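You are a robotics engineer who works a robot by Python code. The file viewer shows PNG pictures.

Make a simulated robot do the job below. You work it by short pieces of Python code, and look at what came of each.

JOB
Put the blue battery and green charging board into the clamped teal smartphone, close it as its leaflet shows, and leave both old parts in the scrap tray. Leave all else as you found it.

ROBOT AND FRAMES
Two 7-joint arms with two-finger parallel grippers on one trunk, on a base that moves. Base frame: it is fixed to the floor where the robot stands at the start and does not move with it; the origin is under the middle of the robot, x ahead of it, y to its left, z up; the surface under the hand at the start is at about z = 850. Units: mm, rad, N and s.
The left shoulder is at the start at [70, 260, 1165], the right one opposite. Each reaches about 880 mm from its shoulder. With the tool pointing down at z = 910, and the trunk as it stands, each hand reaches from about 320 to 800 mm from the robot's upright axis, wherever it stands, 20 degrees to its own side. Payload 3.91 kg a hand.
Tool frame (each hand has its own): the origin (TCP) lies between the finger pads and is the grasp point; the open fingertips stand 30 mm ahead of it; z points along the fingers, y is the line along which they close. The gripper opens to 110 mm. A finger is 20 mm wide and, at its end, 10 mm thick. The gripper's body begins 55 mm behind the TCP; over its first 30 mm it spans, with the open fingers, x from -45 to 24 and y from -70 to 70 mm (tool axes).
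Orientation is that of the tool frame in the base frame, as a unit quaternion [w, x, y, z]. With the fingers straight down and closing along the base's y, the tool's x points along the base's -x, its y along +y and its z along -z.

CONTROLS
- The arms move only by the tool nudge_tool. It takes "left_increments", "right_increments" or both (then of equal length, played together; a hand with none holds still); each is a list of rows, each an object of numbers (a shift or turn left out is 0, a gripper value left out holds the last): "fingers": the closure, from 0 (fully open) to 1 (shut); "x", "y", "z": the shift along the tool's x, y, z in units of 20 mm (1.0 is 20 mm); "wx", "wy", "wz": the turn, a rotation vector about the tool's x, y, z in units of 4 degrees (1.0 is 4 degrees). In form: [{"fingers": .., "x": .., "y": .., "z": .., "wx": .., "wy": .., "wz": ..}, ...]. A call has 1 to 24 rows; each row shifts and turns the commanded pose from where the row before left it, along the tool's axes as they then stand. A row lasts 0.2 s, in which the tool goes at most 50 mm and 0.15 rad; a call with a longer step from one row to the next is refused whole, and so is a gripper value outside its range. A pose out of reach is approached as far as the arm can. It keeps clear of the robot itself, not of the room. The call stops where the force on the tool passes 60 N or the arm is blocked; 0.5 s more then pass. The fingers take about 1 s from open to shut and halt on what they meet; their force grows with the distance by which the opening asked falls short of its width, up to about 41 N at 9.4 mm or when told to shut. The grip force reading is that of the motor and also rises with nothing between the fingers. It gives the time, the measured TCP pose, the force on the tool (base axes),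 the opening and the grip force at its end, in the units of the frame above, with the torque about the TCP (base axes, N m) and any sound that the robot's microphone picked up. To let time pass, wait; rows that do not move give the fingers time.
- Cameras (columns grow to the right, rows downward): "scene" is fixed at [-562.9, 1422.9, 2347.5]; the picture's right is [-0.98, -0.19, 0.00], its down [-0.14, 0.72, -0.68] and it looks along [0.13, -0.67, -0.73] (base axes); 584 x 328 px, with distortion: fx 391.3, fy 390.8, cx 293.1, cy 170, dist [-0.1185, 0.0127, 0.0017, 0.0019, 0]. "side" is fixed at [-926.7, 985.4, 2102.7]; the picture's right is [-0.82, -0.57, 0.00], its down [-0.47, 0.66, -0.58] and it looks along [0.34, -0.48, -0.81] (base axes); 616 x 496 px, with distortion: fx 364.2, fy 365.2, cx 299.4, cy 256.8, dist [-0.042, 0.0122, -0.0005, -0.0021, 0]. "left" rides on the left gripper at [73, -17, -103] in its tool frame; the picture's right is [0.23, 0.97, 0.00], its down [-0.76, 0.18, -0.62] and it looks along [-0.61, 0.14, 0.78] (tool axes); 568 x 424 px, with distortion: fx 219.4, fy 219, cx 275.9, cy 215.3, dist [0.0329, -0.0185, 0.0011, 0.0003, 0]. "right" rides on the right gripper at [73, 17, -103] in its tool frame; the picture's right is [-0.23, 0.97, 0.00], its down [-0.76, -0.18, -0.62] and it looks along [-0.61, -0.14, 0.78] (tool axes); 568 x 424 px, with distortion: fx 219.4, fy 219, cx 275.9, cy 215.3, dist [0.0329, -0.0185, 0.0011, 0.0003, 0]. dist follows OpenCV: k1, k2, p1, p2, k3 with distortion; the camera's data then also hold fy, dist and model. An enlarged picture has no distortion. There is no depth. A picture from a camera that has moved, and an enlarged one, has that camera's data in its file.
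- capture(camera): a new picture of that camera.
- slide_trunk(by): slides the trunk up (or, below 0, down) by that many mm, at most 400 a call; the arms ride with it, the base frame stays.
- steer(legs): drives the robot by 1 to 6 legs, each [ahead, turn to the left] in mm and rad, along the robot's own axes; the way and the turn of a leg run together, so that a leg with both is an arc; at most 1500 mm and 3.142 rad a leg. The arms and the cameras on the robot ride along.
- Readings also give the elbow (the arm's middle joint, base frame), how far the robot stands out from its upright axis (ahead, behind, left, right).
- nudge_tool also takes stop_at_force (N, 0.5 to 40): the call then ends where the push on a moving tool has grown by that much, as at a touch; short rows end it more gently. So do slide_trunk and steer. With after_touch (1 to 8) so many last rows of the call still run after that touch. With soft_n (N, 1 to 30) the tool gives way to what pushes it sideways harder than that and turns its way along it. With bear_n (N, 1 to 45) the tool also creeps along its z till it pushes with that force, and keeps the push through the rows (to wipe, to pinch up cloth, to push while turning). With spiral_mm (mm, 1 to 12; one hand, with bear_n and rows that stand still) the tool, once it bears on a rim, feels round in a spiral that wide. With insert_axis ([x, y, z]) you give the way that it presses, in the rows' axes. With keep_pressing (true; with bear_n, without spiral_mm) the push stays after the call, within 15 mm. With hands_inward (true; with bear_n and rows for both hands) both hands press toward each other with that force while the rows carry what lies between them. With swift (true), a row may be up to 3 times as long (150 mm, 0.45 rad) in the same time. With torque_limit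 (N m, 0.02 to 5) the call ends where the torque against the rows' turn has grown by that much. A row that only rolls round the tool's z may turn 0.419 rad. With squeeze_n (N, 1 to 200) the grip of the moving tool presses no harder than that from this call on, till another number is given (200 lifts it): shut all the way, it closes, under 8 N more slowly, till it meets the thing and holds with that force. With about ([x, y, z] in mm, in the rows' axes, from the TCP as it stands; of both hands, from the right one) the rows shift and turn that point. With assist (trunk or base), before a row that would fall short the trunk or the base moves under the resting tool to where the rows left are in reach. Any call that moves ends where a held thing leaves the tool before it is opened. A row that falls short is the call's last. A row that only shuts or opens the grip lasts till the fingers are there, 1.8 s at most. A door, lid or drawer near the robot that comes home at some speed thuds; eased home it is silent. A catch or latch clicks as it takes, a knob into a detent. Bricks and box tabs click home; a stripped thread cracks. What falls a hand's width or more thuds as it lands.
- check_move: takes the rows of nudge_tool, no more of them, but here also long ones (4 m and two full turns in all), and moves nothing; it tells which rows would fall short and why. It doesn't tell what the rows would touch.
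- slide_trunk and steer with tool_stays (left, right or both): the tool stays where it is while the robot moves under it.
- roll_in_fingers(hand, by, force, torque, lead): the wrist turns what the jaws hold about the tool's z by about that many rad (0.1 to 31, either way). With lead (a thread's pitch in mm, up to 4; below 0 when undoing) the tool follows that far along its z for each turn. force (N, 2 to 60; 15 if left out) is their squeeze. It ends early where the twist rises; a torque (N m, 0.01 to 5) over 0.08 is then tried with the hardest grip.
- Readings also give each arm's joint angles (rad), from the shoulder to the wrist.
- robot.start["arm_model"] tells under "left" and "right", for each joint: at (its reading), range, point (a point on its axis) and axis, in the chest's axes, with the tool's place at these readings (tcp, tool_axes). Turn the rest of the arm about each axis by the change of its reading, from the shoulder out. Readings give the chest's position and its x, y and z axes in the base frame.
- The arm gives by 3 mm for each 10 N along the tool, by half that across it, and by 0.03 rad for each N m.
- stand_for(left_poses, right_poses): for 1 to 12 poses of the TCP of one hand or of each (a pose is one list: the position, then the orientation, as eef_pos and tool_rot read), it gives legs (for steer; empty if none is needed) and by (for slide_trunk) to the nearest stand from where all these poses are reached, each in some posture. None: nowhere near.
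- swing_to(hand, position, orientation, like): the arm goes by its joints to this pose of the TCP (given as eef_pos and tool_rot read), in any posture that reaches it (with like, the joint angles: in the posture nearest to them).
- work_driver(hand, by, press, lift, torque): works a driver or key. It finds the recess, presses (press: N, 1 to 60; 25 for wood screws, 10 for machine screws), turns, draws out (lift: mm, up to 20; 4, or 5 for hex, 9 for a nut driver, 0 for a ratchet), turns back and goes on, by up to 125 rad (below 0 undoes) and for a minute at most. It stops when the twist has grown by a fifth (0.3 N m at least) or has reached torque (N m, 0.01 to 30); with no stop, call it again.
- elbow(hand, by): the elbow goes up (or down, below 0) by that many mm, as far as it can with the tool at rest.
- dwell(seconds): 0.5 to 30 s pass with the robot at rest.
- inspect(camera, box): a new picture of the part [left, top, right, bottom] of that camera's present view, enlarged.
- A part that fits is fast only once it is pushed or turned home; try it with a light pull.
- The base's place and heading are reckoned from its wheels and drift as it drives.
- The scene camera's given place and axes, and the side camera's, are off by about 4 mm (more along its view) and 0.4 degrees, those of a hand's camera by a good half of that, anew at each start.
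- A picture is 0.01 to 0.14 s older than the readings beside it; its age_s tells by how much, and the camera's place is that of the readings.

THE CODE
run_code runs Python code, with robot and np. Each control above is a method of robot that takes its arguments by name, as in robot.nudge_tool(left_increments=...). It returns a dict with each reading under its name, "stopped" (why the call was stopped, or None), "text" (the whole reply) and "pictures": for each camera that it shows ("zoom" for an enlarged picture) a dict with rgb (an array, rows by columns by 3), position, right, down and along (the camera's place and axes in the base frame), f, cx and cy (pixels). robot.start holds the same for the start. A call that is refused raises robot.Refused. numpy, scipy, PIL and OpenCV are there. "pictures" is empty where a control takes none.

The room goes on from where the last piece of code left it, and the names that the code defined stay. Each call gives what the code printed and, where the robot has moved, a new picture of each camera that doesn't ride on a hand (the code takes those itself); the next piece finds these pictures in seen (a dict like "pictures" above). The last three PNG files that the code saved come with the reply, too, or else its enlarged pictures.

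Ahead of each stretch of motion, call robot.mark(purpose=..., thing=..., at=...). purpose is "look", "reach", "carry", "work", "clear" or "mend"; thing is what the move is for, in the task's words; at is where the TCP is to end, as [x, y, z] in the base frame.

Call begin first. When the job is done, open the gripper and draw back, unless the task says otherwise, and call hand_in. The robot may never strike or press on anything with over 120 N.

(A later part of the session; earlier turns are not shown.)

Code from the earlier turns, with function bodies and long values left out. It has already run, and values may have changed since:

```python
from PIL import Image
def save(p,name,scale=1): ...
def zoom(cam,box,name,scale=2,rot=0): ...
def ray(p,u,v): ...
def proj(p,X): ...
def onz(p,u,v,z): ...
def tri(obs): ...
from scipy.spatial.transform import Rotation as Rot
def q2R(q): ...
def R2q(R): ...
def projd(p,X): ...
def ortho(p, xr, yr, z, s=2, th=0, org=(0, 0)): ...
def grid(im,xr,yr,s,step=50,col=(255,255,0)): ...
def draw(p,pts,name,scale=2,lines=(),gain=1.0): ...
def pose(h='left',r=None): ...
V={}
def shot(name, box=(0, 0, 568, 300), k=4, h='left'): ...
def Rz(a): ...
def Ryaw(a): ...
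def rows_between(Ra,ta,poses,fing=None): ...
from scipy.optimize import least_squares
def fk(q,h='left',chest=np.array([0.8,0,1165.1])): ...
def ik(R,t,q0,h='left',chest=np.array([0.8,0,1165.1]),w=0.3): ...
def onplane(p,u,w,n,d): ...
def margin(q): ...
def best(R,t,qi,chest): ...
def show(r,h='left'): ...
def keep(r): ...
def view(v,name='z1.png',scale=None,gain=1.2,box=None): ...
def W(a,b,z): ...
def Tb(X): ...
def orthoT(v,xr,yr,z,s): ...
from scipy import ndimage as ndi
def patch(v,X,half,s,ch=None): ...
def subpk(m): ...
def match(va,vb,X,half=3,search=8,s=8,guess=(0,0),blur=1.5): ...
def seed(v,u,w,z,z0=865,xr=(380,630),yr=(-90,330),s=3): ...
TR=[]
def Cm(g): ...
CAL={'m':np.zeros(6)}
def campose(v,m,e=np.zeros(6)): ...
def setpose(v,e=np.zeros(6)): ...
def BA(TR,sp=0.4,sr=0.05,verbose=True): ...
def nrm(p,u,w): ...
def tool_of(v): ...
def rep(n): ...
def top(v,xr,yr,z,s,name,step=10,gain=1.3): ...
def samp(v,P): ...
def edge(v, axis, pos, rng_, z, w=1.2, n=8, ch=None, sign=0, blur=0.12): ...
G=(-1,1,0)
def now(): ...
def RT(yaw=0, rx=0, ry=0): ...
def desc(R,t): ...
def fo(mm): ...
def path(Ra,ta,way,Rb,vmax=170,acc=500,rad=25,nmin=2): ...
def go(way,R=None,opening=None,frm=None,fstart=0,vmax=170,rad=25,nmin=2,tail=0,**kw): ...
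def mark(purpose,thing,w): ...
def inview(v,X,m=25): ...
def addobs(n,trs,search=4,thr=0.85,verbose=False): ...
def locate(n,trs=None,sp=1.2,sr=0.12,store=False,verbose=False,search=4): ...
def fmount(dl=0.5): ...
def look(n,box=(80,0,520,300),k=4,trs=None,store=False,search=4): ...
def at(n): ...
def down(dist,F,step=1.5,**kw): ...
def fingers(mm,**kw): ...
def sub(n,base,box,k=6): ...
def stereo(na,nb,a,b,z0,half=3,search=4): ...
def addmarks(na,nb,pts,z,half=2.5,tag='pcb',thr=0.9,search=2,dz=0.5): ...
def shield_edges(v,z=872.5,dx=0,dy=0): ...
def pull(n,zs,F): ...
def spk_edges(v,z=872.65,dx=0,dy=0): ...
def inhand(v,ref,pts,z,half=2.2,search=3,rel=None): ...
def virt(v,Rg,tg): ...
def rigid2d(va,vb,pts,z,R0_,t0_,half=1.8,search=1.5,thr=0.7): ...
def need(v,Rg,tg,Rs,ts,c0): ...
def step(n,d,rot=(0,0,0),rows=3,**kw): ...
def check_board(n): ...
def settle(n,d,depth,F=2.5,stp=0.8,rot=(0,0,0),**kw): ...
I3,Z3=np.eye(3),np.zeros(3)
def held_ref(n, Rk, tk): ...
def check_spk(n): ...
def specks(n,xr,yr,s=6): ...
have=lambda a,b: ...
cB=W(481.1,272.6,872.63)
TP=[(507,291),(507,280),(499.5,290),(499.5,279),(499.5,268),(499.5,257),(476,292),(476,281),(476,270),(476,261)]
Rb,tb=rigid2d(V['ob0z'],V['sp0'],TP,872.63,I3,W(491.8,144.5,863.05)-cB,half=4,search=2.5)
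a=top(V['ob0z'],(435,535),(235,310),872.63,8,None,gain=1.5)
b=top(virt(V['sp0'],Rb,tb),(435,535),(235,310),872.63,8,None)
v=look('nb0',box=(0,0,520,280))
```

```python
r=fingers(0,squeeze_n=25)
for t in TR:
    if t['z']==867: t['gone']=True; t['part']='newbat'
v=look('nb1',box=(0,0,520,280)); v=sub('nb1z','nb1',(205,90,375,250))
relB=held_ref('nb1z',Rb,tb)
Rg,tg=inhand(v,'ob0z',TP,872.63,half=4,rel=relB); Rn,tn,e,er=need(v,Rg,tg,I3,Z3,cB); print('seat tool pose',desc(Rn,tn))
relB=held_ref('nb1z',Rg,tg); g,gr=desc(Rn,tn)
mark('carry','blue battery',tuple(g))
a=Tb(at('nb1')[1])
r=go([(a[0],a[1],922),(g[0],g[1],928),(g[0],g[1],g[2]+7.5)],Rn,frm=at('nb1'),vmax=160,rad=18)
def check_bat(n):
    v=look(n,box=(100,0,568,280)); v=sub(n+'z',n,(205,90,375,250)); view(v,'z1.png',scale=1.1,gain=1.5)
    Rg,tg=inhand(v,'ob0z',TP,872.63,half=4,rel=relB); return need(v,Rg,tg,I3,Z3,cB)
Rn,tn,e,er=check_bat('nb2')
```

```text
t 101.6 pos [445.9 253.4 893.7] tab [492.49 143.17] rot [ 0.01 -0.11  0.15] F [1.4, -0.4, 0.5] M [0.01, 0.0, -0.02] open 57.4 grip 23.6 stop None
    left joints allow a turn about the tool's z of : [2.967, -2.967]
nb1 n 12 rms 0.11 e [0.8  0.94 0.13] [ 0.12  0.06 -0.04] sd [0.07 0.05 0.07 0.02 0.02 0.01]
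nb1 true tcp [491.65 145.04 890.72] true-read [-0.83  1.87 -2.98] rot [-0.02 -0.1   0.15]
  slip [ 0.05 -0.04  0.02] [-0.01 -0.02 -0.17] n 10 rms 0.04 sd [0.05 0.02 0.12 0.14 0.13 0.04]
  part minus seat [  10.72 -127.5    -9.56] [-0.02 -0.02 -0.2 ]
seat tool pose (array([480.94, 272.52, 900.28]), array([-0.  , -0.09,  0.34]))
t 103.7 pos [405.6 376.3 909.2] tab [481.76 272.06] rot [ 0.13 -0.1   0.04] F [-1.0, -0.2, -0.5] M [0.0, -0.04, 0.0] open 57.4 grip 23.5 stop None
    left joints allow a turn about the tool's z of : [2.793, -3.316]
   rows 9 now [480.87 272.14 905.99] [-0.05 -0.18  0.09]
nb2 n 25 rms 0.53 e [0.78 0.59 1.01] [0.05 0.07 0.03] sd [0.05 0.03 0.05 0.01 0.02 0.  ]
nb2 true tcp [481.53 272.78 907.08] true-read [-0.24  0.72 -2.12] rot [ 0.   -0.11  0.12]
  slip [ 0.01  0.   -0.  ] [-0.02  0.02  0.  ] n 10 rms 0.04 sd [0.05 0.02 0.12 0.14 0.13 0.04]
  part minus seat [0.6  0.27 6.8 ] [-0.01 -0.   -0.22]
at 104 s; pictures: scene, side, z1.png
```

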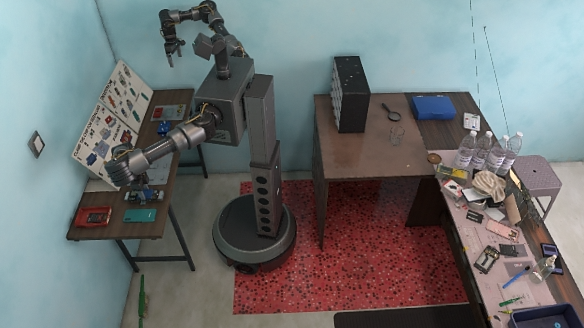

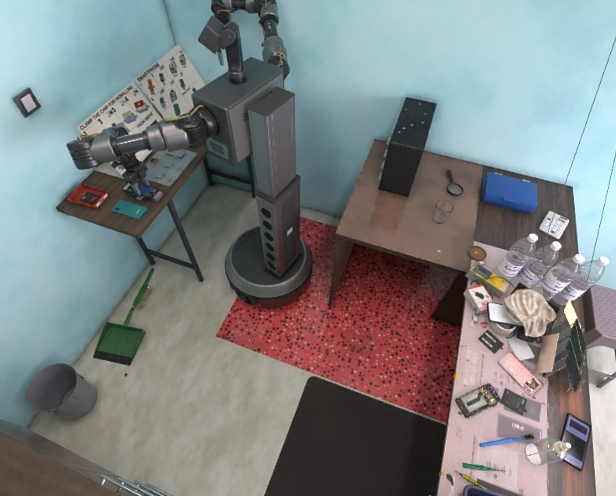

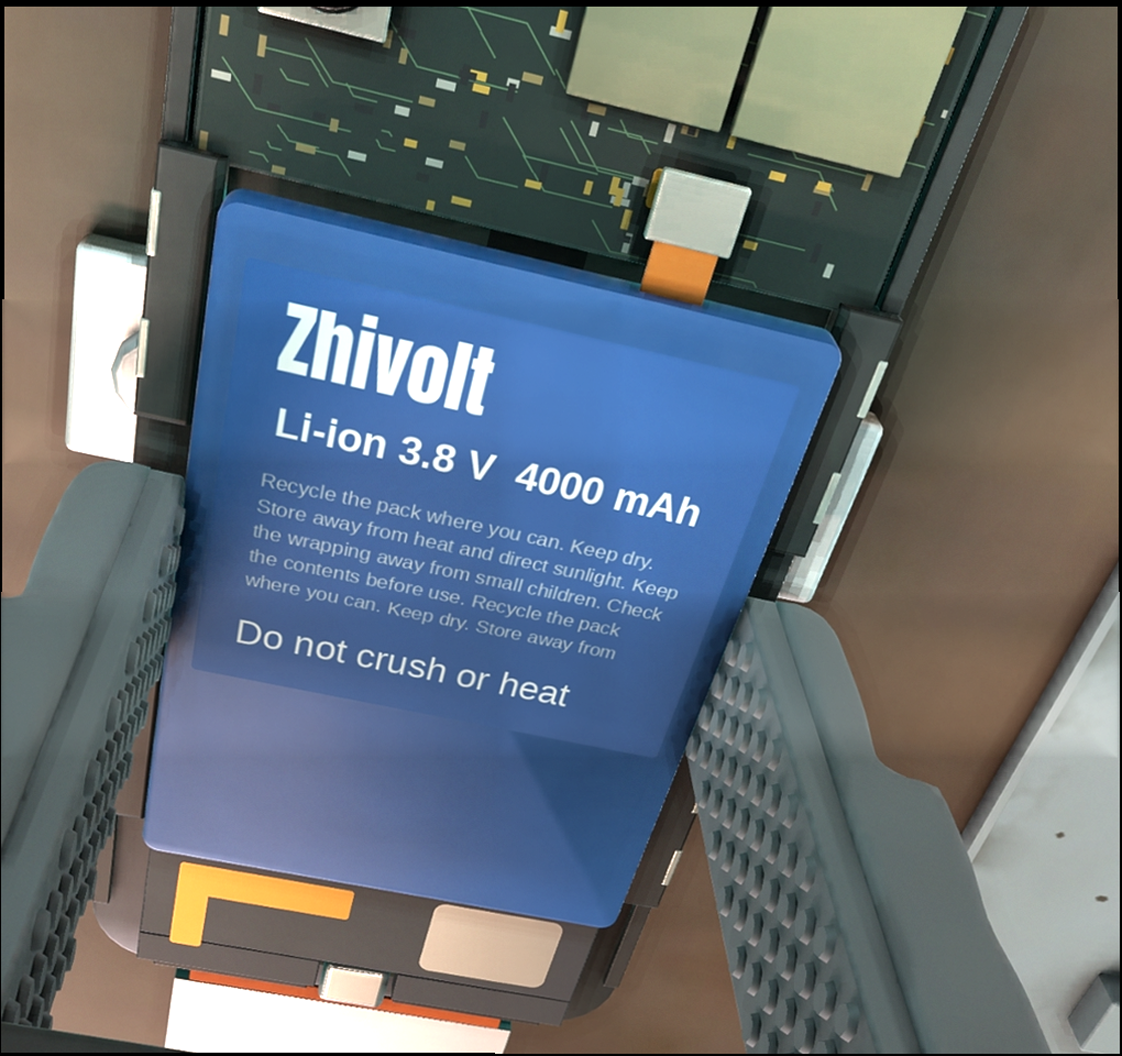

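```python
r=settle('nb2',(-0.38,-0.17),9.0,stp=1.1,rot=(0,0,0.1))
Rn,tn,e,er=check_bat('nb3')
```

```text
t 105.8 pos [405.2 376.  904. ] tab [481.31 271.86] rot [ 0.01 -0.11  0.74] F [0.4, -0.3, 0.5] M [0.02, 0.05, 0.01] open 57.4 grip 23.1 stop stopped in row 8 (left hand): the force on the tool changed by as much as was asked; the commanded pose now lies on the row's line, as far along as the tool got
    left joints allow a turn about the tool's z of : [2.618, -3.316]
nb3 n 25 rms 0.56 e [0.14 0.49 0.05] [0.1  0.04 0.07] sd [0.05 0.03 0.05 0.01 0.02 0.  ]
nb3 true tcp [479.8  272.56 902.15] true-read [-1.51  0.7  -1.85] rot [ 0.02 -0.09  0.63]
  slip [ 0.01 -0.   -0.01] [-0.    0.06 -0.  ] n 10 rms 0.04 sd [0.05 0.02 0.12 0.14 0.13 0.04]
  part minus seat [-1.13  0.05  1.87] [0.02 0.06 0.29]
at 106 s; pictures: scene, side, z1.png
```

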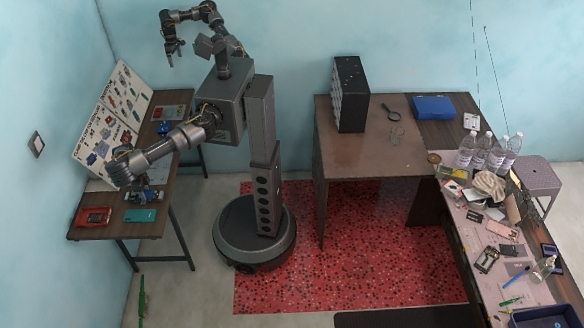

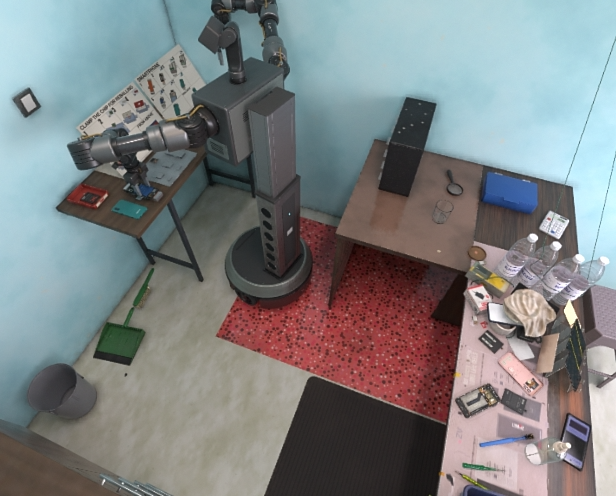

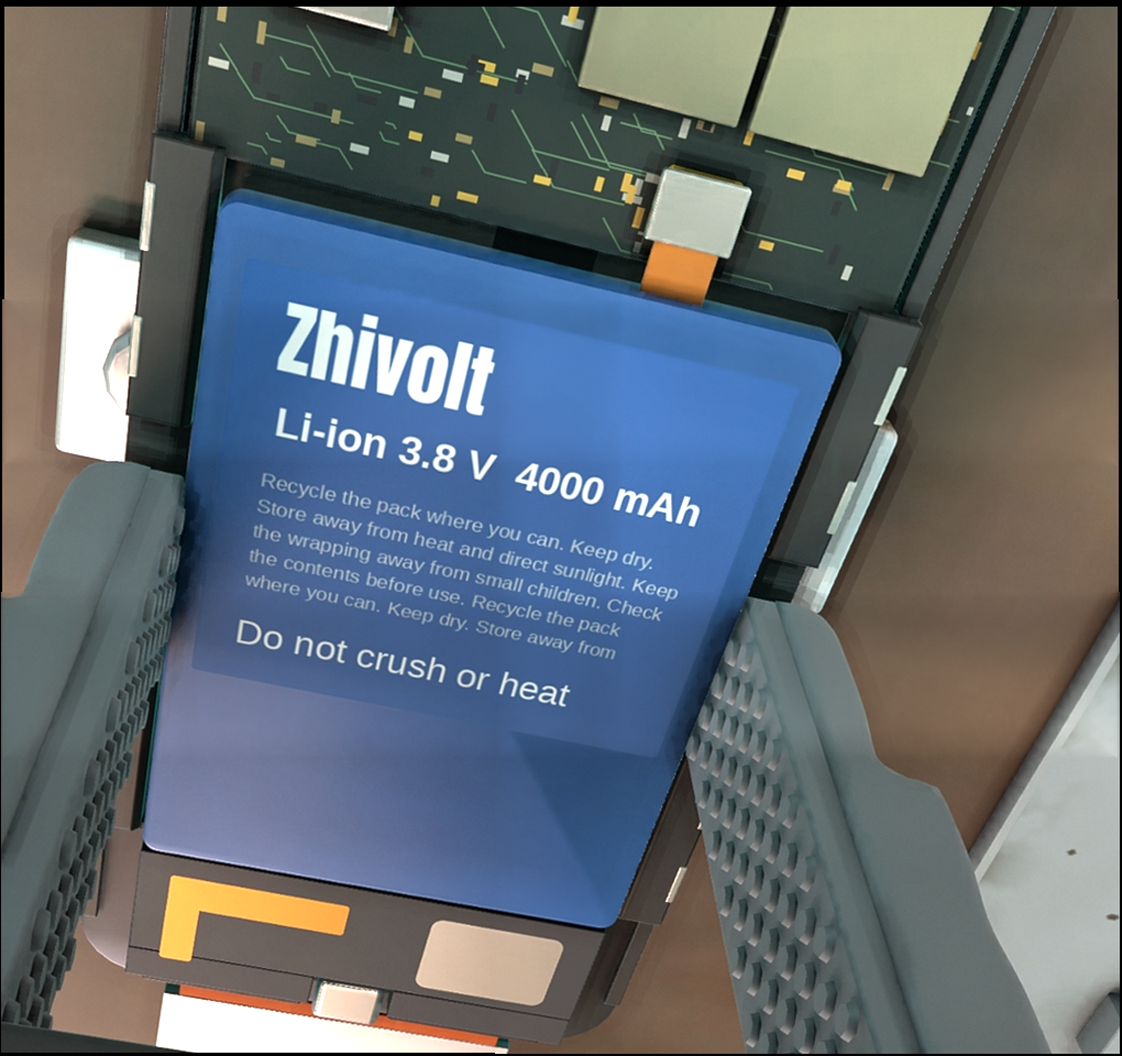

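```python
Ra,ta=at('nb3')
ps=[(Ra,ta+W(1.05,0,0.25))]+[(Ra,ta+W(1.05,0,-z)) for z in (0.3,1.0,1.8,2.6,3.4,4.2)]
r=keep(robot.nudge_tool(left_increments=rows_between(Ra,ta,ps),stop_at_force=3))
Rn,tn,e,er=check_bat('nb4')
```

```text
t 107.6 pos [405.6 375.3 901.5] tab [481.53 271.09] rot [ 0.03 -0.23  0.74] F [-1.7, -1.0, 0.0] M [0.02, 0.05, -0.04] open 57.4 grip 23.6 stop stopped in row 6 (left hand): the force on the tool changed by as much as was asked; the commanded pose now lies on the row's line, as far along as the tool got
    left joints allow a turn about the tool's z of : [2.618, -3.316]
    heard : snap
nb4 n 23 rms 1.09 e [0.67 1.29 0.84] [ 0.11 -0.03 -0.07] sd [0.05 0.04 0.05 0.02 0.02 0.01]
nb4 true tcp [480.9  272.51 900.3 ] true-read [-0.63  1.42 -1.2 ] rot [ 0.03 -0.19  0.6 ]
  slip [ 0.01 -0.   -0.  ] [ 0.    0.04 -0.  ] n 10 rms 0.04 sd [0.05 0.02 0.12 0.14 0.13 0.04]
  part minus seat [0.01 0.01 0.02] [ 0.04 -0.06  0.25]
at 108 s; pictures: scene, side, z1.png
```

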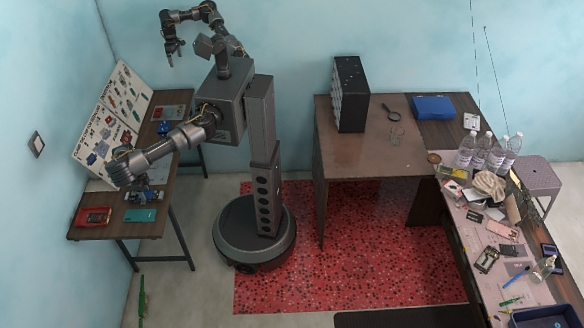

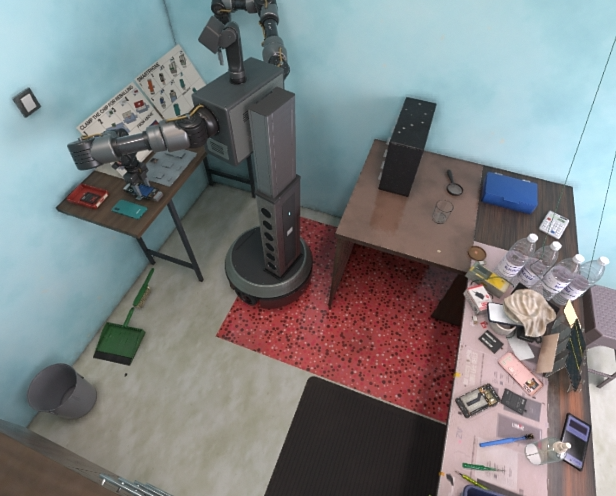

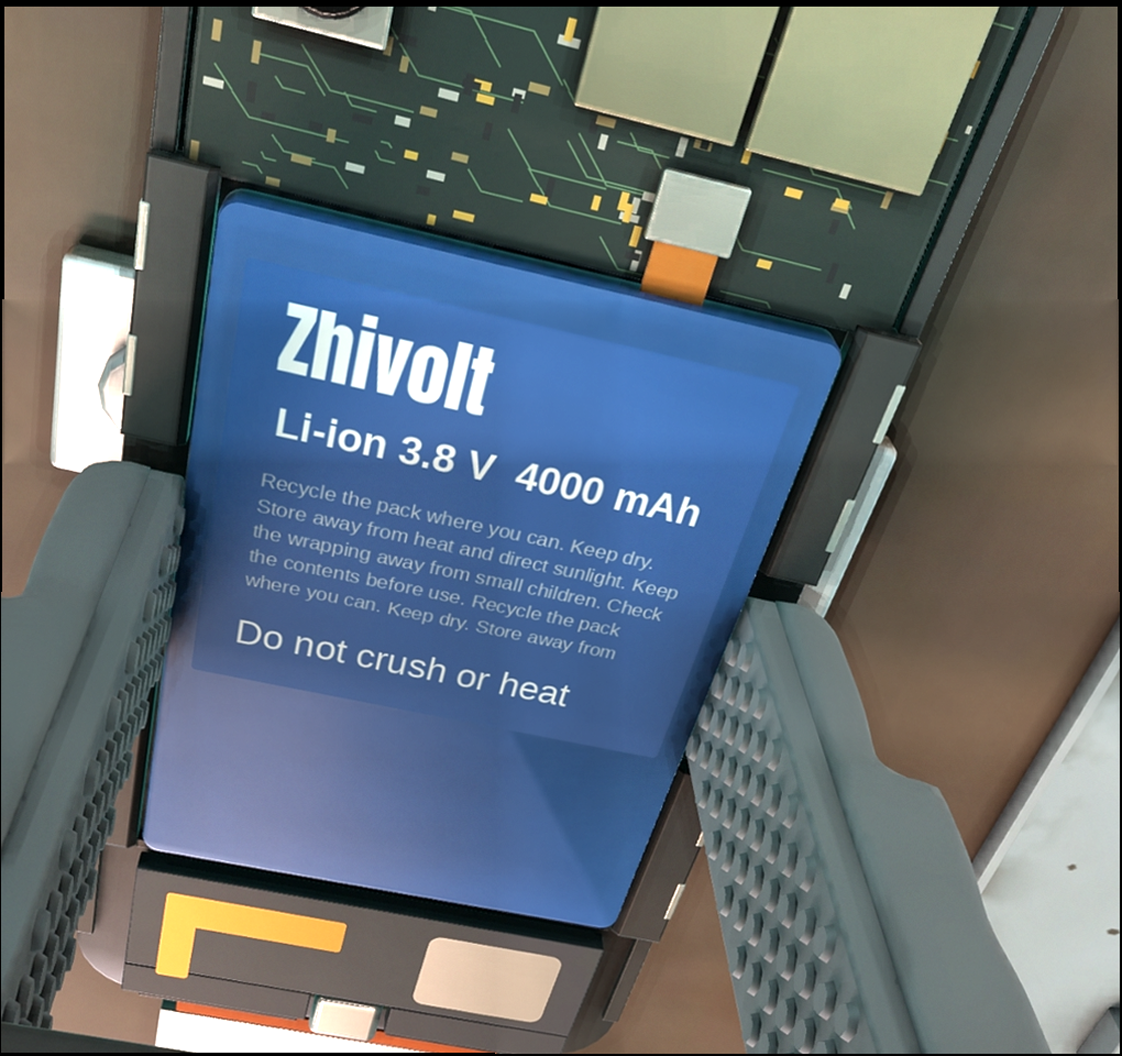

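```python
def locate(n,trs=None,sp=1.2,sr=0.12,store=False,verbose=False,search=4):
    v=V[n]; setpose(v)
    for it in range(2):
        res=addobs(n,trs or TR,search=search if it==0 else 1.0,verbose=verbose and it==0)
        if len(res)<3: print('too few',len(res)); return
        for rep_ in range(3):
            P=np.array([t['X'] for t,_ in res]); uv=np.array([u for _,u in res])
            def f(e):
                C,p=campose(v,CAL['m'],e); d=(P-p)@C
                return np.r_[e[:3]/sp,e[3:]/sr,((np.stack([v['cx']+v['f']*d[:,0]/d[:,2],v['cy']+v['f']*d[:,1]/d[:,2]],1)-uv)/0.25).ravel()]
            s=least_squares(f,np.zeros(6),loss='soft_l1',f_scale=2)
            er_=np.linalg.norm(s.fun[6:].reshape(-1,2),axis=1)*0.25
            if er_.max()<0.8 or len(res)<=4: break
            res=[x for x,q in zip(res,er_) if q<max(0.8,0.5*er_.max())]
        setpose(v,s.x)
    cov=np.linalg.inv(s.jac.T@s.jac)
    print(n,'n',len(res),'rms',round(0.25*np.sqrt(np.mean(s.fun[6:]**2)),2),'sd',np.round(np.sqrt(np.diag(cov)),2)); rep(n)
    if store:
        for t,u in res: t['obs'][n]=u
locate('nb4')
cH=W(539.8,258.35,872.6)
HP=[(554,270),(554,246.5),(539,270),(539,246.5),(527.5,264),(523.5,257.5),(527.5,257.5),(523.5,264)]
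R1,t1=at('sh2'); R2,t2=at('sh4'); Rh=R2@R1.T; th_=t2-Rh@t1
print('expected',np.round(Tb(Rh@cH+th_),2))
Rh,th_=rigid2d(V['sh2z'],V['nb0'],HP,872.6,Rh,th_,half=2.5)
print('found',np.round(Tb(Rh@cH+th_),2)); g=Tb(Rh@t1+th_); print(desc(Rh@R1,Rh@t1+th_))
mark('clear','blue battery',(480.9,272.5,925))
fingers(64)
mark('reach','metal shield over the battery connector',(g[0],g[1],890.2))
r=go([(480.9,272.5,928),(g[0],g[1],928),(g[0],g[1],890.3)],RT(0.3,-0.05,-0.25),opening=46,frm=at('nb4'),fstart=0.3,vmax=190,rad=20)
v=look('hk0',box=(0,0,480,280)); view(v,scale=0.7)
v=sub('hk0z','hk0',(205,110,345,250))
Rh,th_=rigid2d(V['sh2z'],v,HP,872.6,Rh,th_,half=2.5); print('grip at',desc(Rh@R1,Rh@t1+th_))
```

```text
nb4 n 22 rms 0.14 sd [0.05 0.04 0.05 0.02 0.02 0.01]
nb4 true tcp [480.9  272.5  900.29] true-read [-0.63  1.42 -1.21] rot [ 0.03 -0.19  0.61]
expected [573.94  63.14 861.35]
  fit n 8 [0.1  0.03 0.22] res 0.07
found [574.05  63.16 861.35]
(array([573.95,  63.17, 889.29]), array([-0.09, -0.29,  0.46]))
t 108.2 pos [406.1 375.3 901.4] tab [482.02 270.97] rot [ 0.03 -0.23  0.74] F [-0.1, -0.5, 0.2] M [0.01, 0.03, -0.01] open 64.2 grip 0.0 stop None
    left joints allow a turn about the tool's z of : [2.618, -3.316]
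t 110.9 pos [545.4 193.  892.3] tab [575.28  61.35] rot [-0.33 -0.15  0.38] F [0.4, 0.5, -0.1] M [0.02, 0.0, 0.02] open 46.1 grip 0.1 stop None
    left joints allow a turn about the tool's z of : [2.967, -3.316]
   rows 12 now [574.93  61.91 891.35] [-0.35 -0.13  0.4 ]
hk0 n 8 rms 0.16 sd [0.12 0.1  0.08 0.03 0.05 0.02]
hk0 true tcp [573.95  62.53 890.86] true-read [-1.33  1.18 -1.44] rot [-0.23 -0.07  0.38]
  fit n 8 [ 0.03 -0.09 -0.15] res 0.08
grip at (array([573.95,  63.06, 889.29]), array([-0.09, -0.29,  0.32]))
at 111 s; pictures: scene, side, z1.png
```

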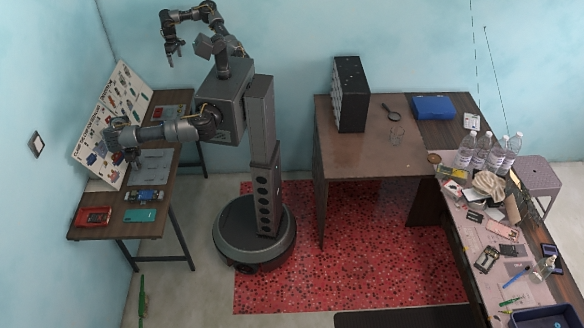

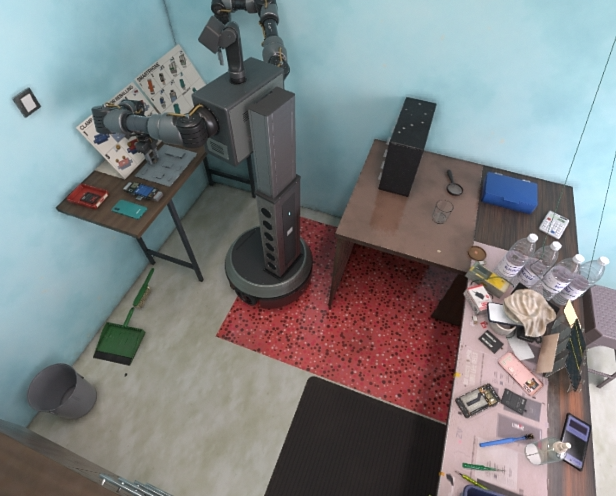

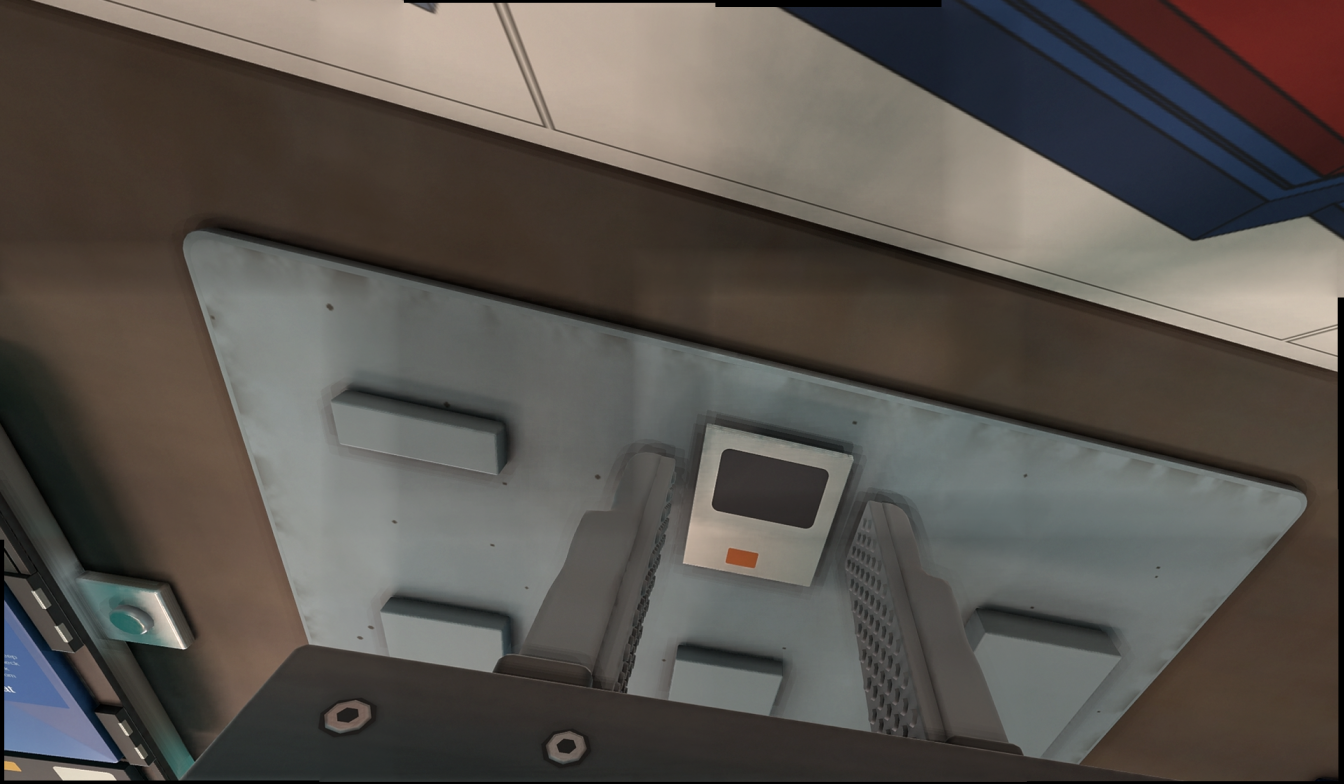

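```python
Ra,ta=at('hk0')
rows=rows_between(Ra,ta,[(Ra,ta+W(0,0.35,-0.55))]*3,[None,None,1.0])
r=keep(robot.nudge_tool(left_increments=rows,squeeze_n=25))
v=look('hk1',box=(0,0,480,280)); v=sub('hk1z','hk1',(205,110,345,250)); view(v,scale=1.1,gain=1.3)
relH=held_ref('hk1z',Rh,th_)
Rg,tg=inhand(v,'sh2z',HP,872.6,half=2.5,rel=relH); Rn,tn,e,er=need(v,Rg,tg,I3,Z3,cH); print('seat tool pose',desc(Rn,tn))
relH=held_ref('hk1z',Rg,tg)
```

```text
t 112.6 pos [544.1 193.9 893.1] tab [574.22  62.53] rot [-0.33 -0.15  0.38] F [0.2, -1.1, 0.6] M [-0.01, 0.03, 0.03] open 34.1 grip 21.4 stop None
    left joints allow a turn about the tool's z of : [2.967, -3.316]
hk1 n 8 rms 0.16 sd [0.17 0.11 0.09 0.03 0.06 0.02]
hk1 true tcp [573.09  62.72 890.69] true-read [-1.13  0.19 -2.41] rot [-0.22 -0.07  0.39]
  slip [-0.75 -0.43 -0.  ] [-0.18  0.31  0.  ] n 8 rms 0.14 sd [0.09 0.04 0.16 0.21 0.16 0.06]
  part minus seat [  33.5  -195.73  -11.31] [-0.08  0.01  0.04]
seat tool pose (array([539.59, 258.4 , 902.  ]), array([-0.14, -0.08,  0.35]))
at 113 s; pictures: scene, side, z1.png
```

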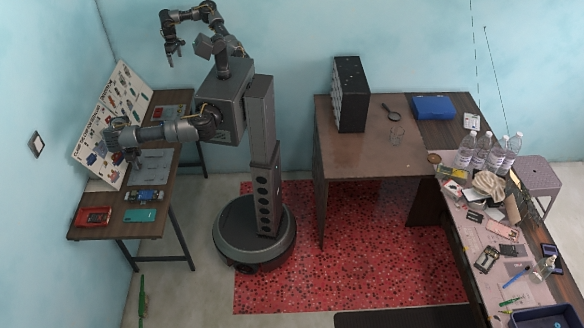

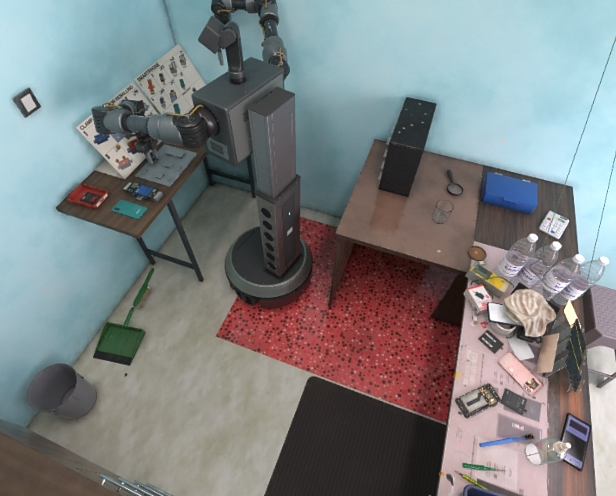

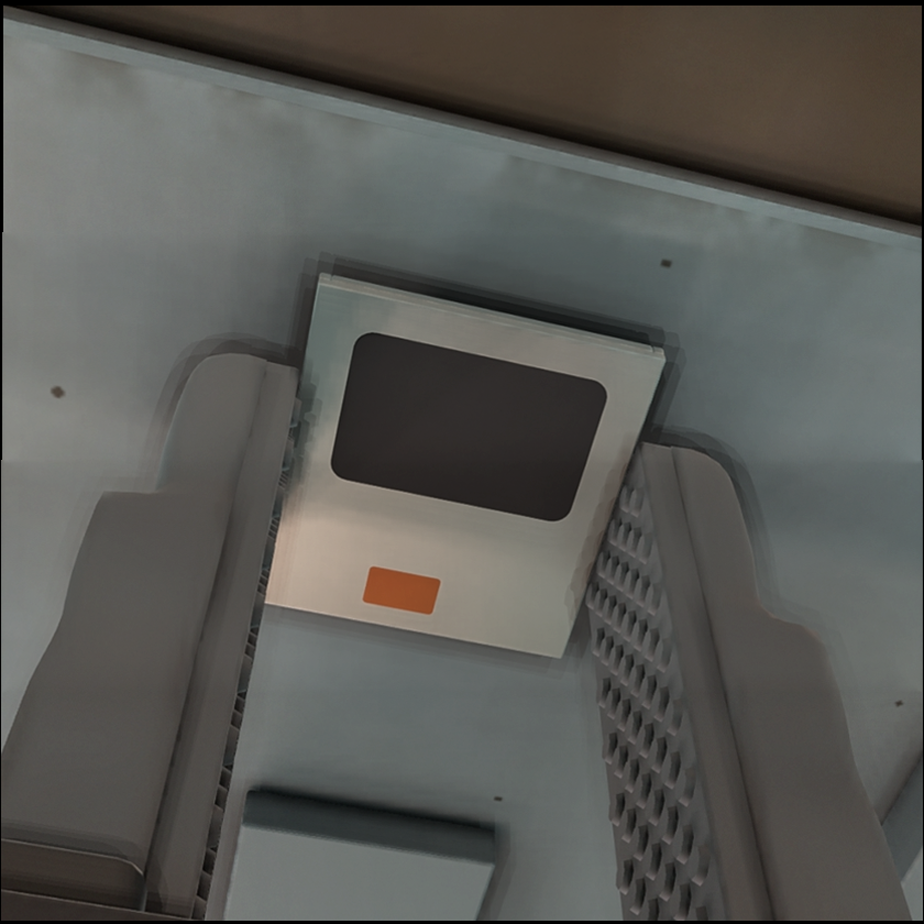

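```python
g,gr=desc(Rn,tn); mark('carry','metal shield over the battery connector',tuple(g))
a=Tb(at('hk1')[1])
r=go([(a[0],a[1],922),(g[0],g[1],928),(g[0],g[1],g[2]+5.5)],Rn,frm=at('hk1'),vmax=160,rad=18)
def check_sh(n):
    v=look(n,box=(100,0,568,280)); v=sub(n+'z',n,(205,110,345,250)); view(v,'z1.png',scale=1.2,gain=1.4)
    Rg,tg=inhand(v,'sh2z',HP,872.6,half=2.5,rel=relH); return need(v,Rg,tg,I3,Z3,cH)
Rn,tn,e,er=check_sh('hk2')
```

```text
t 115.4 pos [468.5 377.3 908.7] tab [543.18 258.45] rot [-0.33 -0.15  0.38] F [0.1, -0.8, 0.0] M [0.03, 0.02, 0.02] open 34.1 grip 21.8 stop None
    left joints allow a turn about the tool's z of : [2.618, -3.316]
   rows 12 now [540.1  257.89 907.46] [-0.31 -0.12  0.31]
hk2 n 17 rms 0.08 sd [0.08 0.05 0.06 0.02 0.02 0.01]
hk2 true tcp [541.67 257.76 907.31] true-read [-1.51 -0.69 -1.39] rot [-0.26 -0.06  0.39]
  slip [-0.02 -0.   -0.04] [-0.03  0.04 -0.01] n 8 rms 0.07 sd [0.09 0.04 0.16 0.21 0.16 0.06]
  part minus seat [ 2.05 -0.71  5.27] [-0.15  0.07  0.03]
at 115 s; pictures: scene, side, z1.png
```

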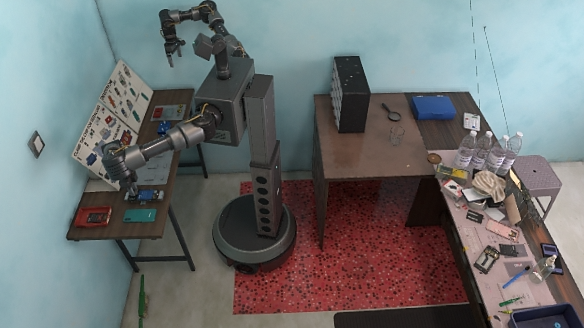

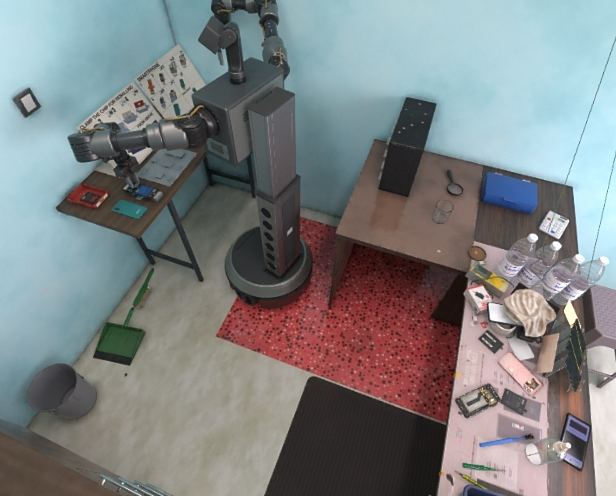

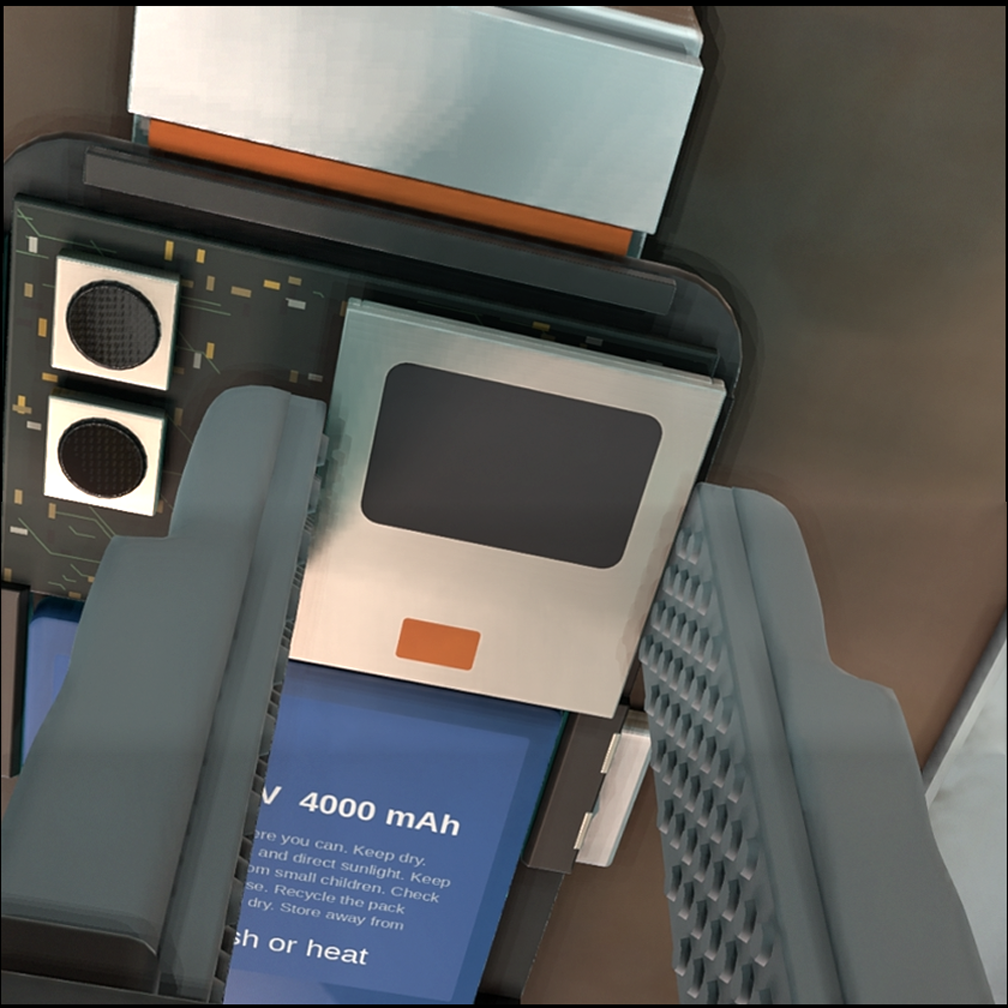

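```python
r=step('hk2',(-1.5,0.55,-2.3),rot=(0.05,0,0),rows=2,stop_at_force=3)
Rn,tn,e,er=check_sh('hk3')
```

```text
t 116.1 pos [465.3 377.2 907.2] tab [540.05 259.1 ] rot [-0.33 -0.15  0.38] F [-0.2, 0.3, -0.3] M [-0.01, -0.01, 0.04] open 34.1 grip 21.7 stop None
    left joints allow a turn about the tool's z of : [2.618, -3.316]
hk3 n 16 rms 0.08 sd [0.09 0.05 0.06 0.02 0.03 0.01]
hk3 true tcp [539.43 258.98 904.52] true-read [-0.62 -0.12 -2.68] rot [-0.25 -0.04  0.42]
  slip [-0.02 -0.   -0.04] [-0.01  0.06 -0.02] n 8 rms 0.07 sd [0.09 0.04 0.16 0.2  0.16 0.06]
  part minus seat [-0.2   0.53  2.48] [-0.12  0.1   0.05]
at 116 s; pictures: scene, side, z1.png
```

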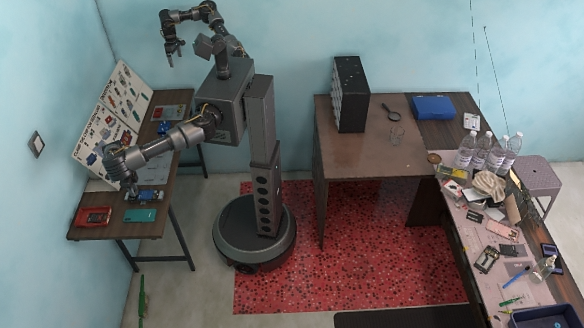

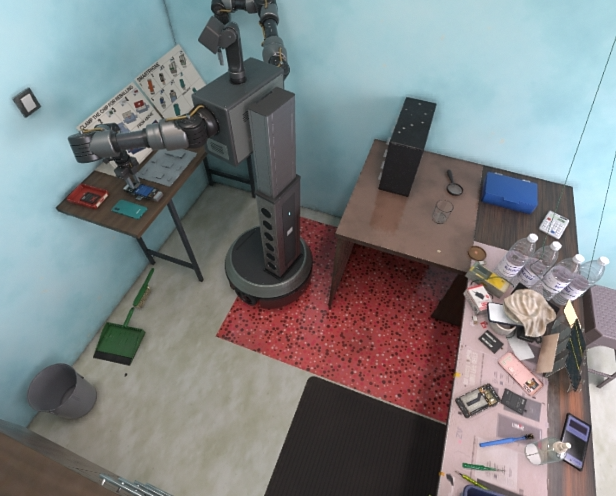

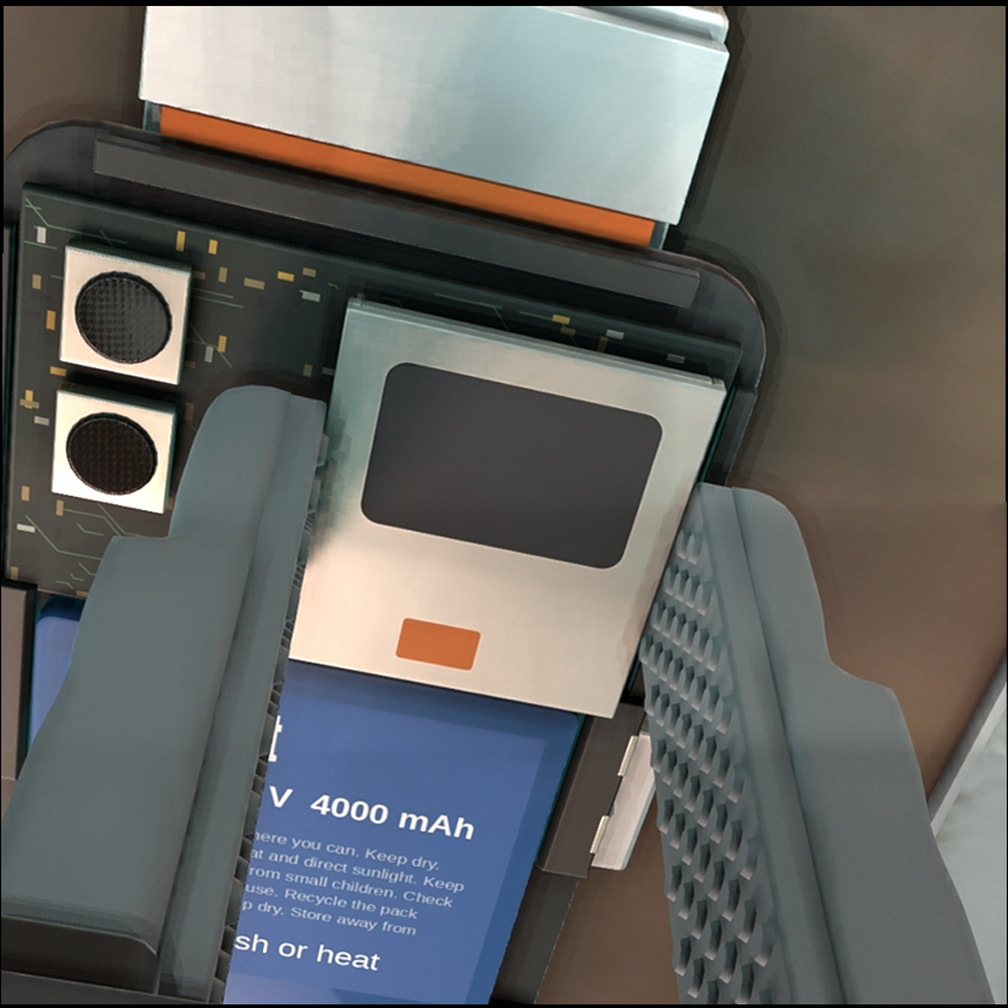

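```python
r=settle('hk3',(0.2,-0.3),5.2,F=4,stp=0.8)
Rn,tn,e,er=check_sh('hk4')
```

```text
t 118.3 pos [467.  376.9 904.2] tab [541.63 258.41] rot [-0.21 -0.14  0.38] F [0.0, -0.6, 0.6] M [0.0, -0.03, -0.03] open 34.1 grip 21.9 stop stopped in row 8 (left hand): the force on the tool changed by as much as was asked; the commanded pose now lies on the row's line, as far along as the tool got
    left joints allow a turn about the tool's z of : [2.618, -3.491]
    heard : snap
hk4 n 16 rms 0.1 sd [0.08 0.04 0.06 0.02 0.03 0.01]
hk4 true tcp [539.66 258.42 901.91] true-read [-1.97  0.01 -2.29] rot [-0.22 -0.03  0.4 ]
  slip [-0.15 -0.01 -0.04] [ 0.04  0.09 -0.02] n 8 rms 0.07 sd [0.09 0.04 0.16 0.21 0.16 0.06]
  part minus seat [-0.04 -0.02 -0.03] [-0.06  0.07  0.05]
at 118 s; pictures: scene, side, z1.png
```

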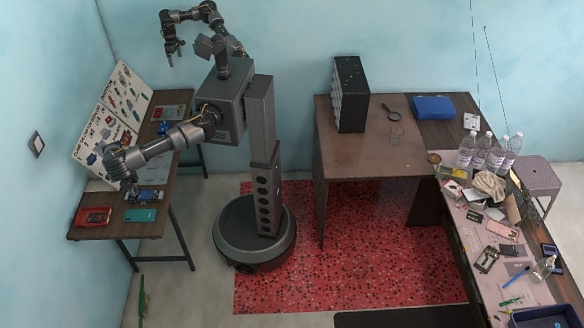

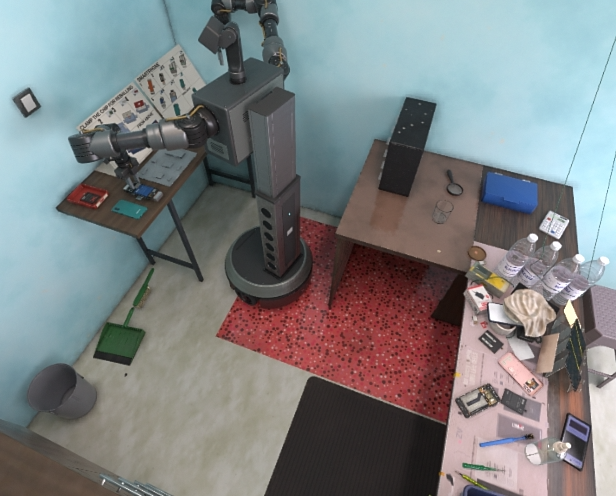

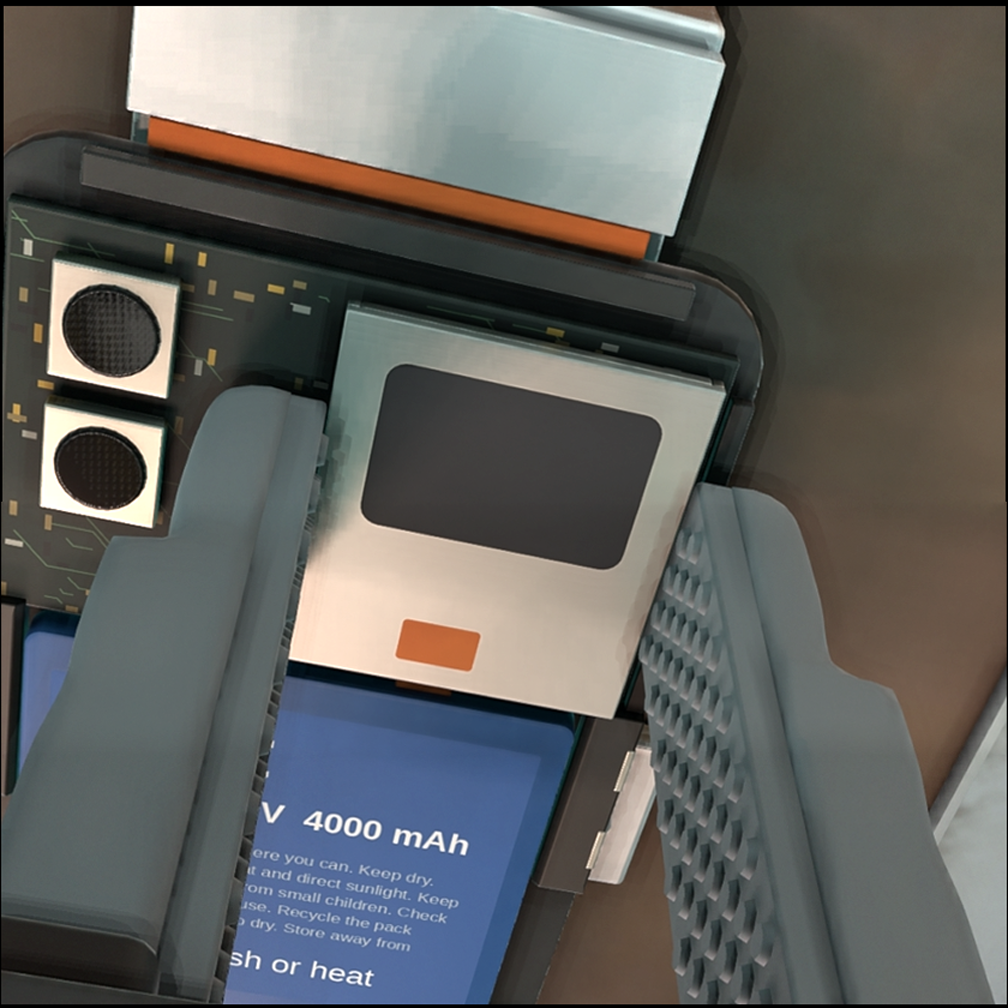

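```python
for a,b in [(441,396),(441,385),(440.5,373)]:
    s=stereo('ob0','sp0',a,b,854,half=4); print(None if s is None else (np.round(Tb(s[0]),2),round(s[1],2),s[2]))
    s=stereo('sh0','sp0',a,b,854,half=4); print(None if s is None else (np.round(Tb(s[0]),2),round(s[1],2),s[2]))
cC=W(491.4,272.8,874.3)
R1,t1=at('cov1'); R2,t2=at('cov3'); Rc=R2@R1.T; tc=t2-Rc@t1
print('expected',np.round(Tb(Rc@cC+tc),2))
CP=[(441.2,283),(441,272),(440.6,261)]
Rc,tc=rigid2d(V['cov1'],V['sp0'],CP,874.3,Rc,tc,half=4); print('found',np.round(Tb(Rc@cC+tc),2))
v=V['sp0']; print('cover right edge',edge(v,'y',347.5,(440,500),852.5,ch=G,w=2))
```

```text
(array([440.91, 396.08, 853.87]), 1.0, 0.0)
(array([440.76, 396.13, 853.76]), 0.99, 0.2)
(array([440.91, 385.07, 853.88]), 1.0, 0.0)
(array([440.77, 385.12, 853.77]), 0.99, 0.2)
(array([440.4 , 373.07, 853.86]), 0.99, 0.0)
(array([440.25, 373.11, 853.76]), 0.99, 0.1)
expected [490.71 385.06 854.06]
  fit n 3 [ 0.3  -0.19 -0.06] res 0.03
found [490.96 384.75 854.06]
cover right edge (347.78, 0.25, 0.01)
at 118 s; pictures: none, as the robot has not moved
```

```python
mark('clear','metal shield over the battery connector',(539.7,258.4,925))
fingers(39.5)
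mark('reach','back cover of the teal smartphone',(491,384.9,879.8))
r=go([(539.7,258.4,930),(491,384.9,925),(491,384.9,880.2)],RT(0.25,-0.1,-0.05),opening=88,frm=at('hk4'),fstart=0.22,vmax=150,rad=20)
v=look('ck0',box=(100,0,568,280)); view(v,scale=0.7)
```

```text
t 119.3 pos [466.7 377.6 903.7] tab [541.5  259.16] rot [-0.21 -0.14  0.38] F [-0.2, 0.1, 0.8] M [-0.01, -0.01, -0.01] open 39.2 grip 0.0 stop None
    left joints allow a turn about the tool's z of : [2.618, -3.491]
t 122.0 pos [389.3 488.9 882.8] tab [492.   385.37] rot [ 0.13 -0.1  -0.19] F [-0.2, 0.0, -0.2] M [-0.02, 0.01, -0.04] open 88.0 grip 0.1 stop None
    left joints allow a turn about the tool's z of : [2.269, -3.665]
   rows 11 now [490.87 384.75 881.32] [ 0.13 -0.27 -0.17]
ck0 n 10 rms 0.2 sd [0.12 0.09 0.14 0.04 0.06 0.02]
ck0 true tcp [491.33 386.15 881.73] true-read [-0.68  0.77 -1.07] rot [ 0.12 -0.18 -0.16]
at 122 s; pictures: scene, side, z1.png
```

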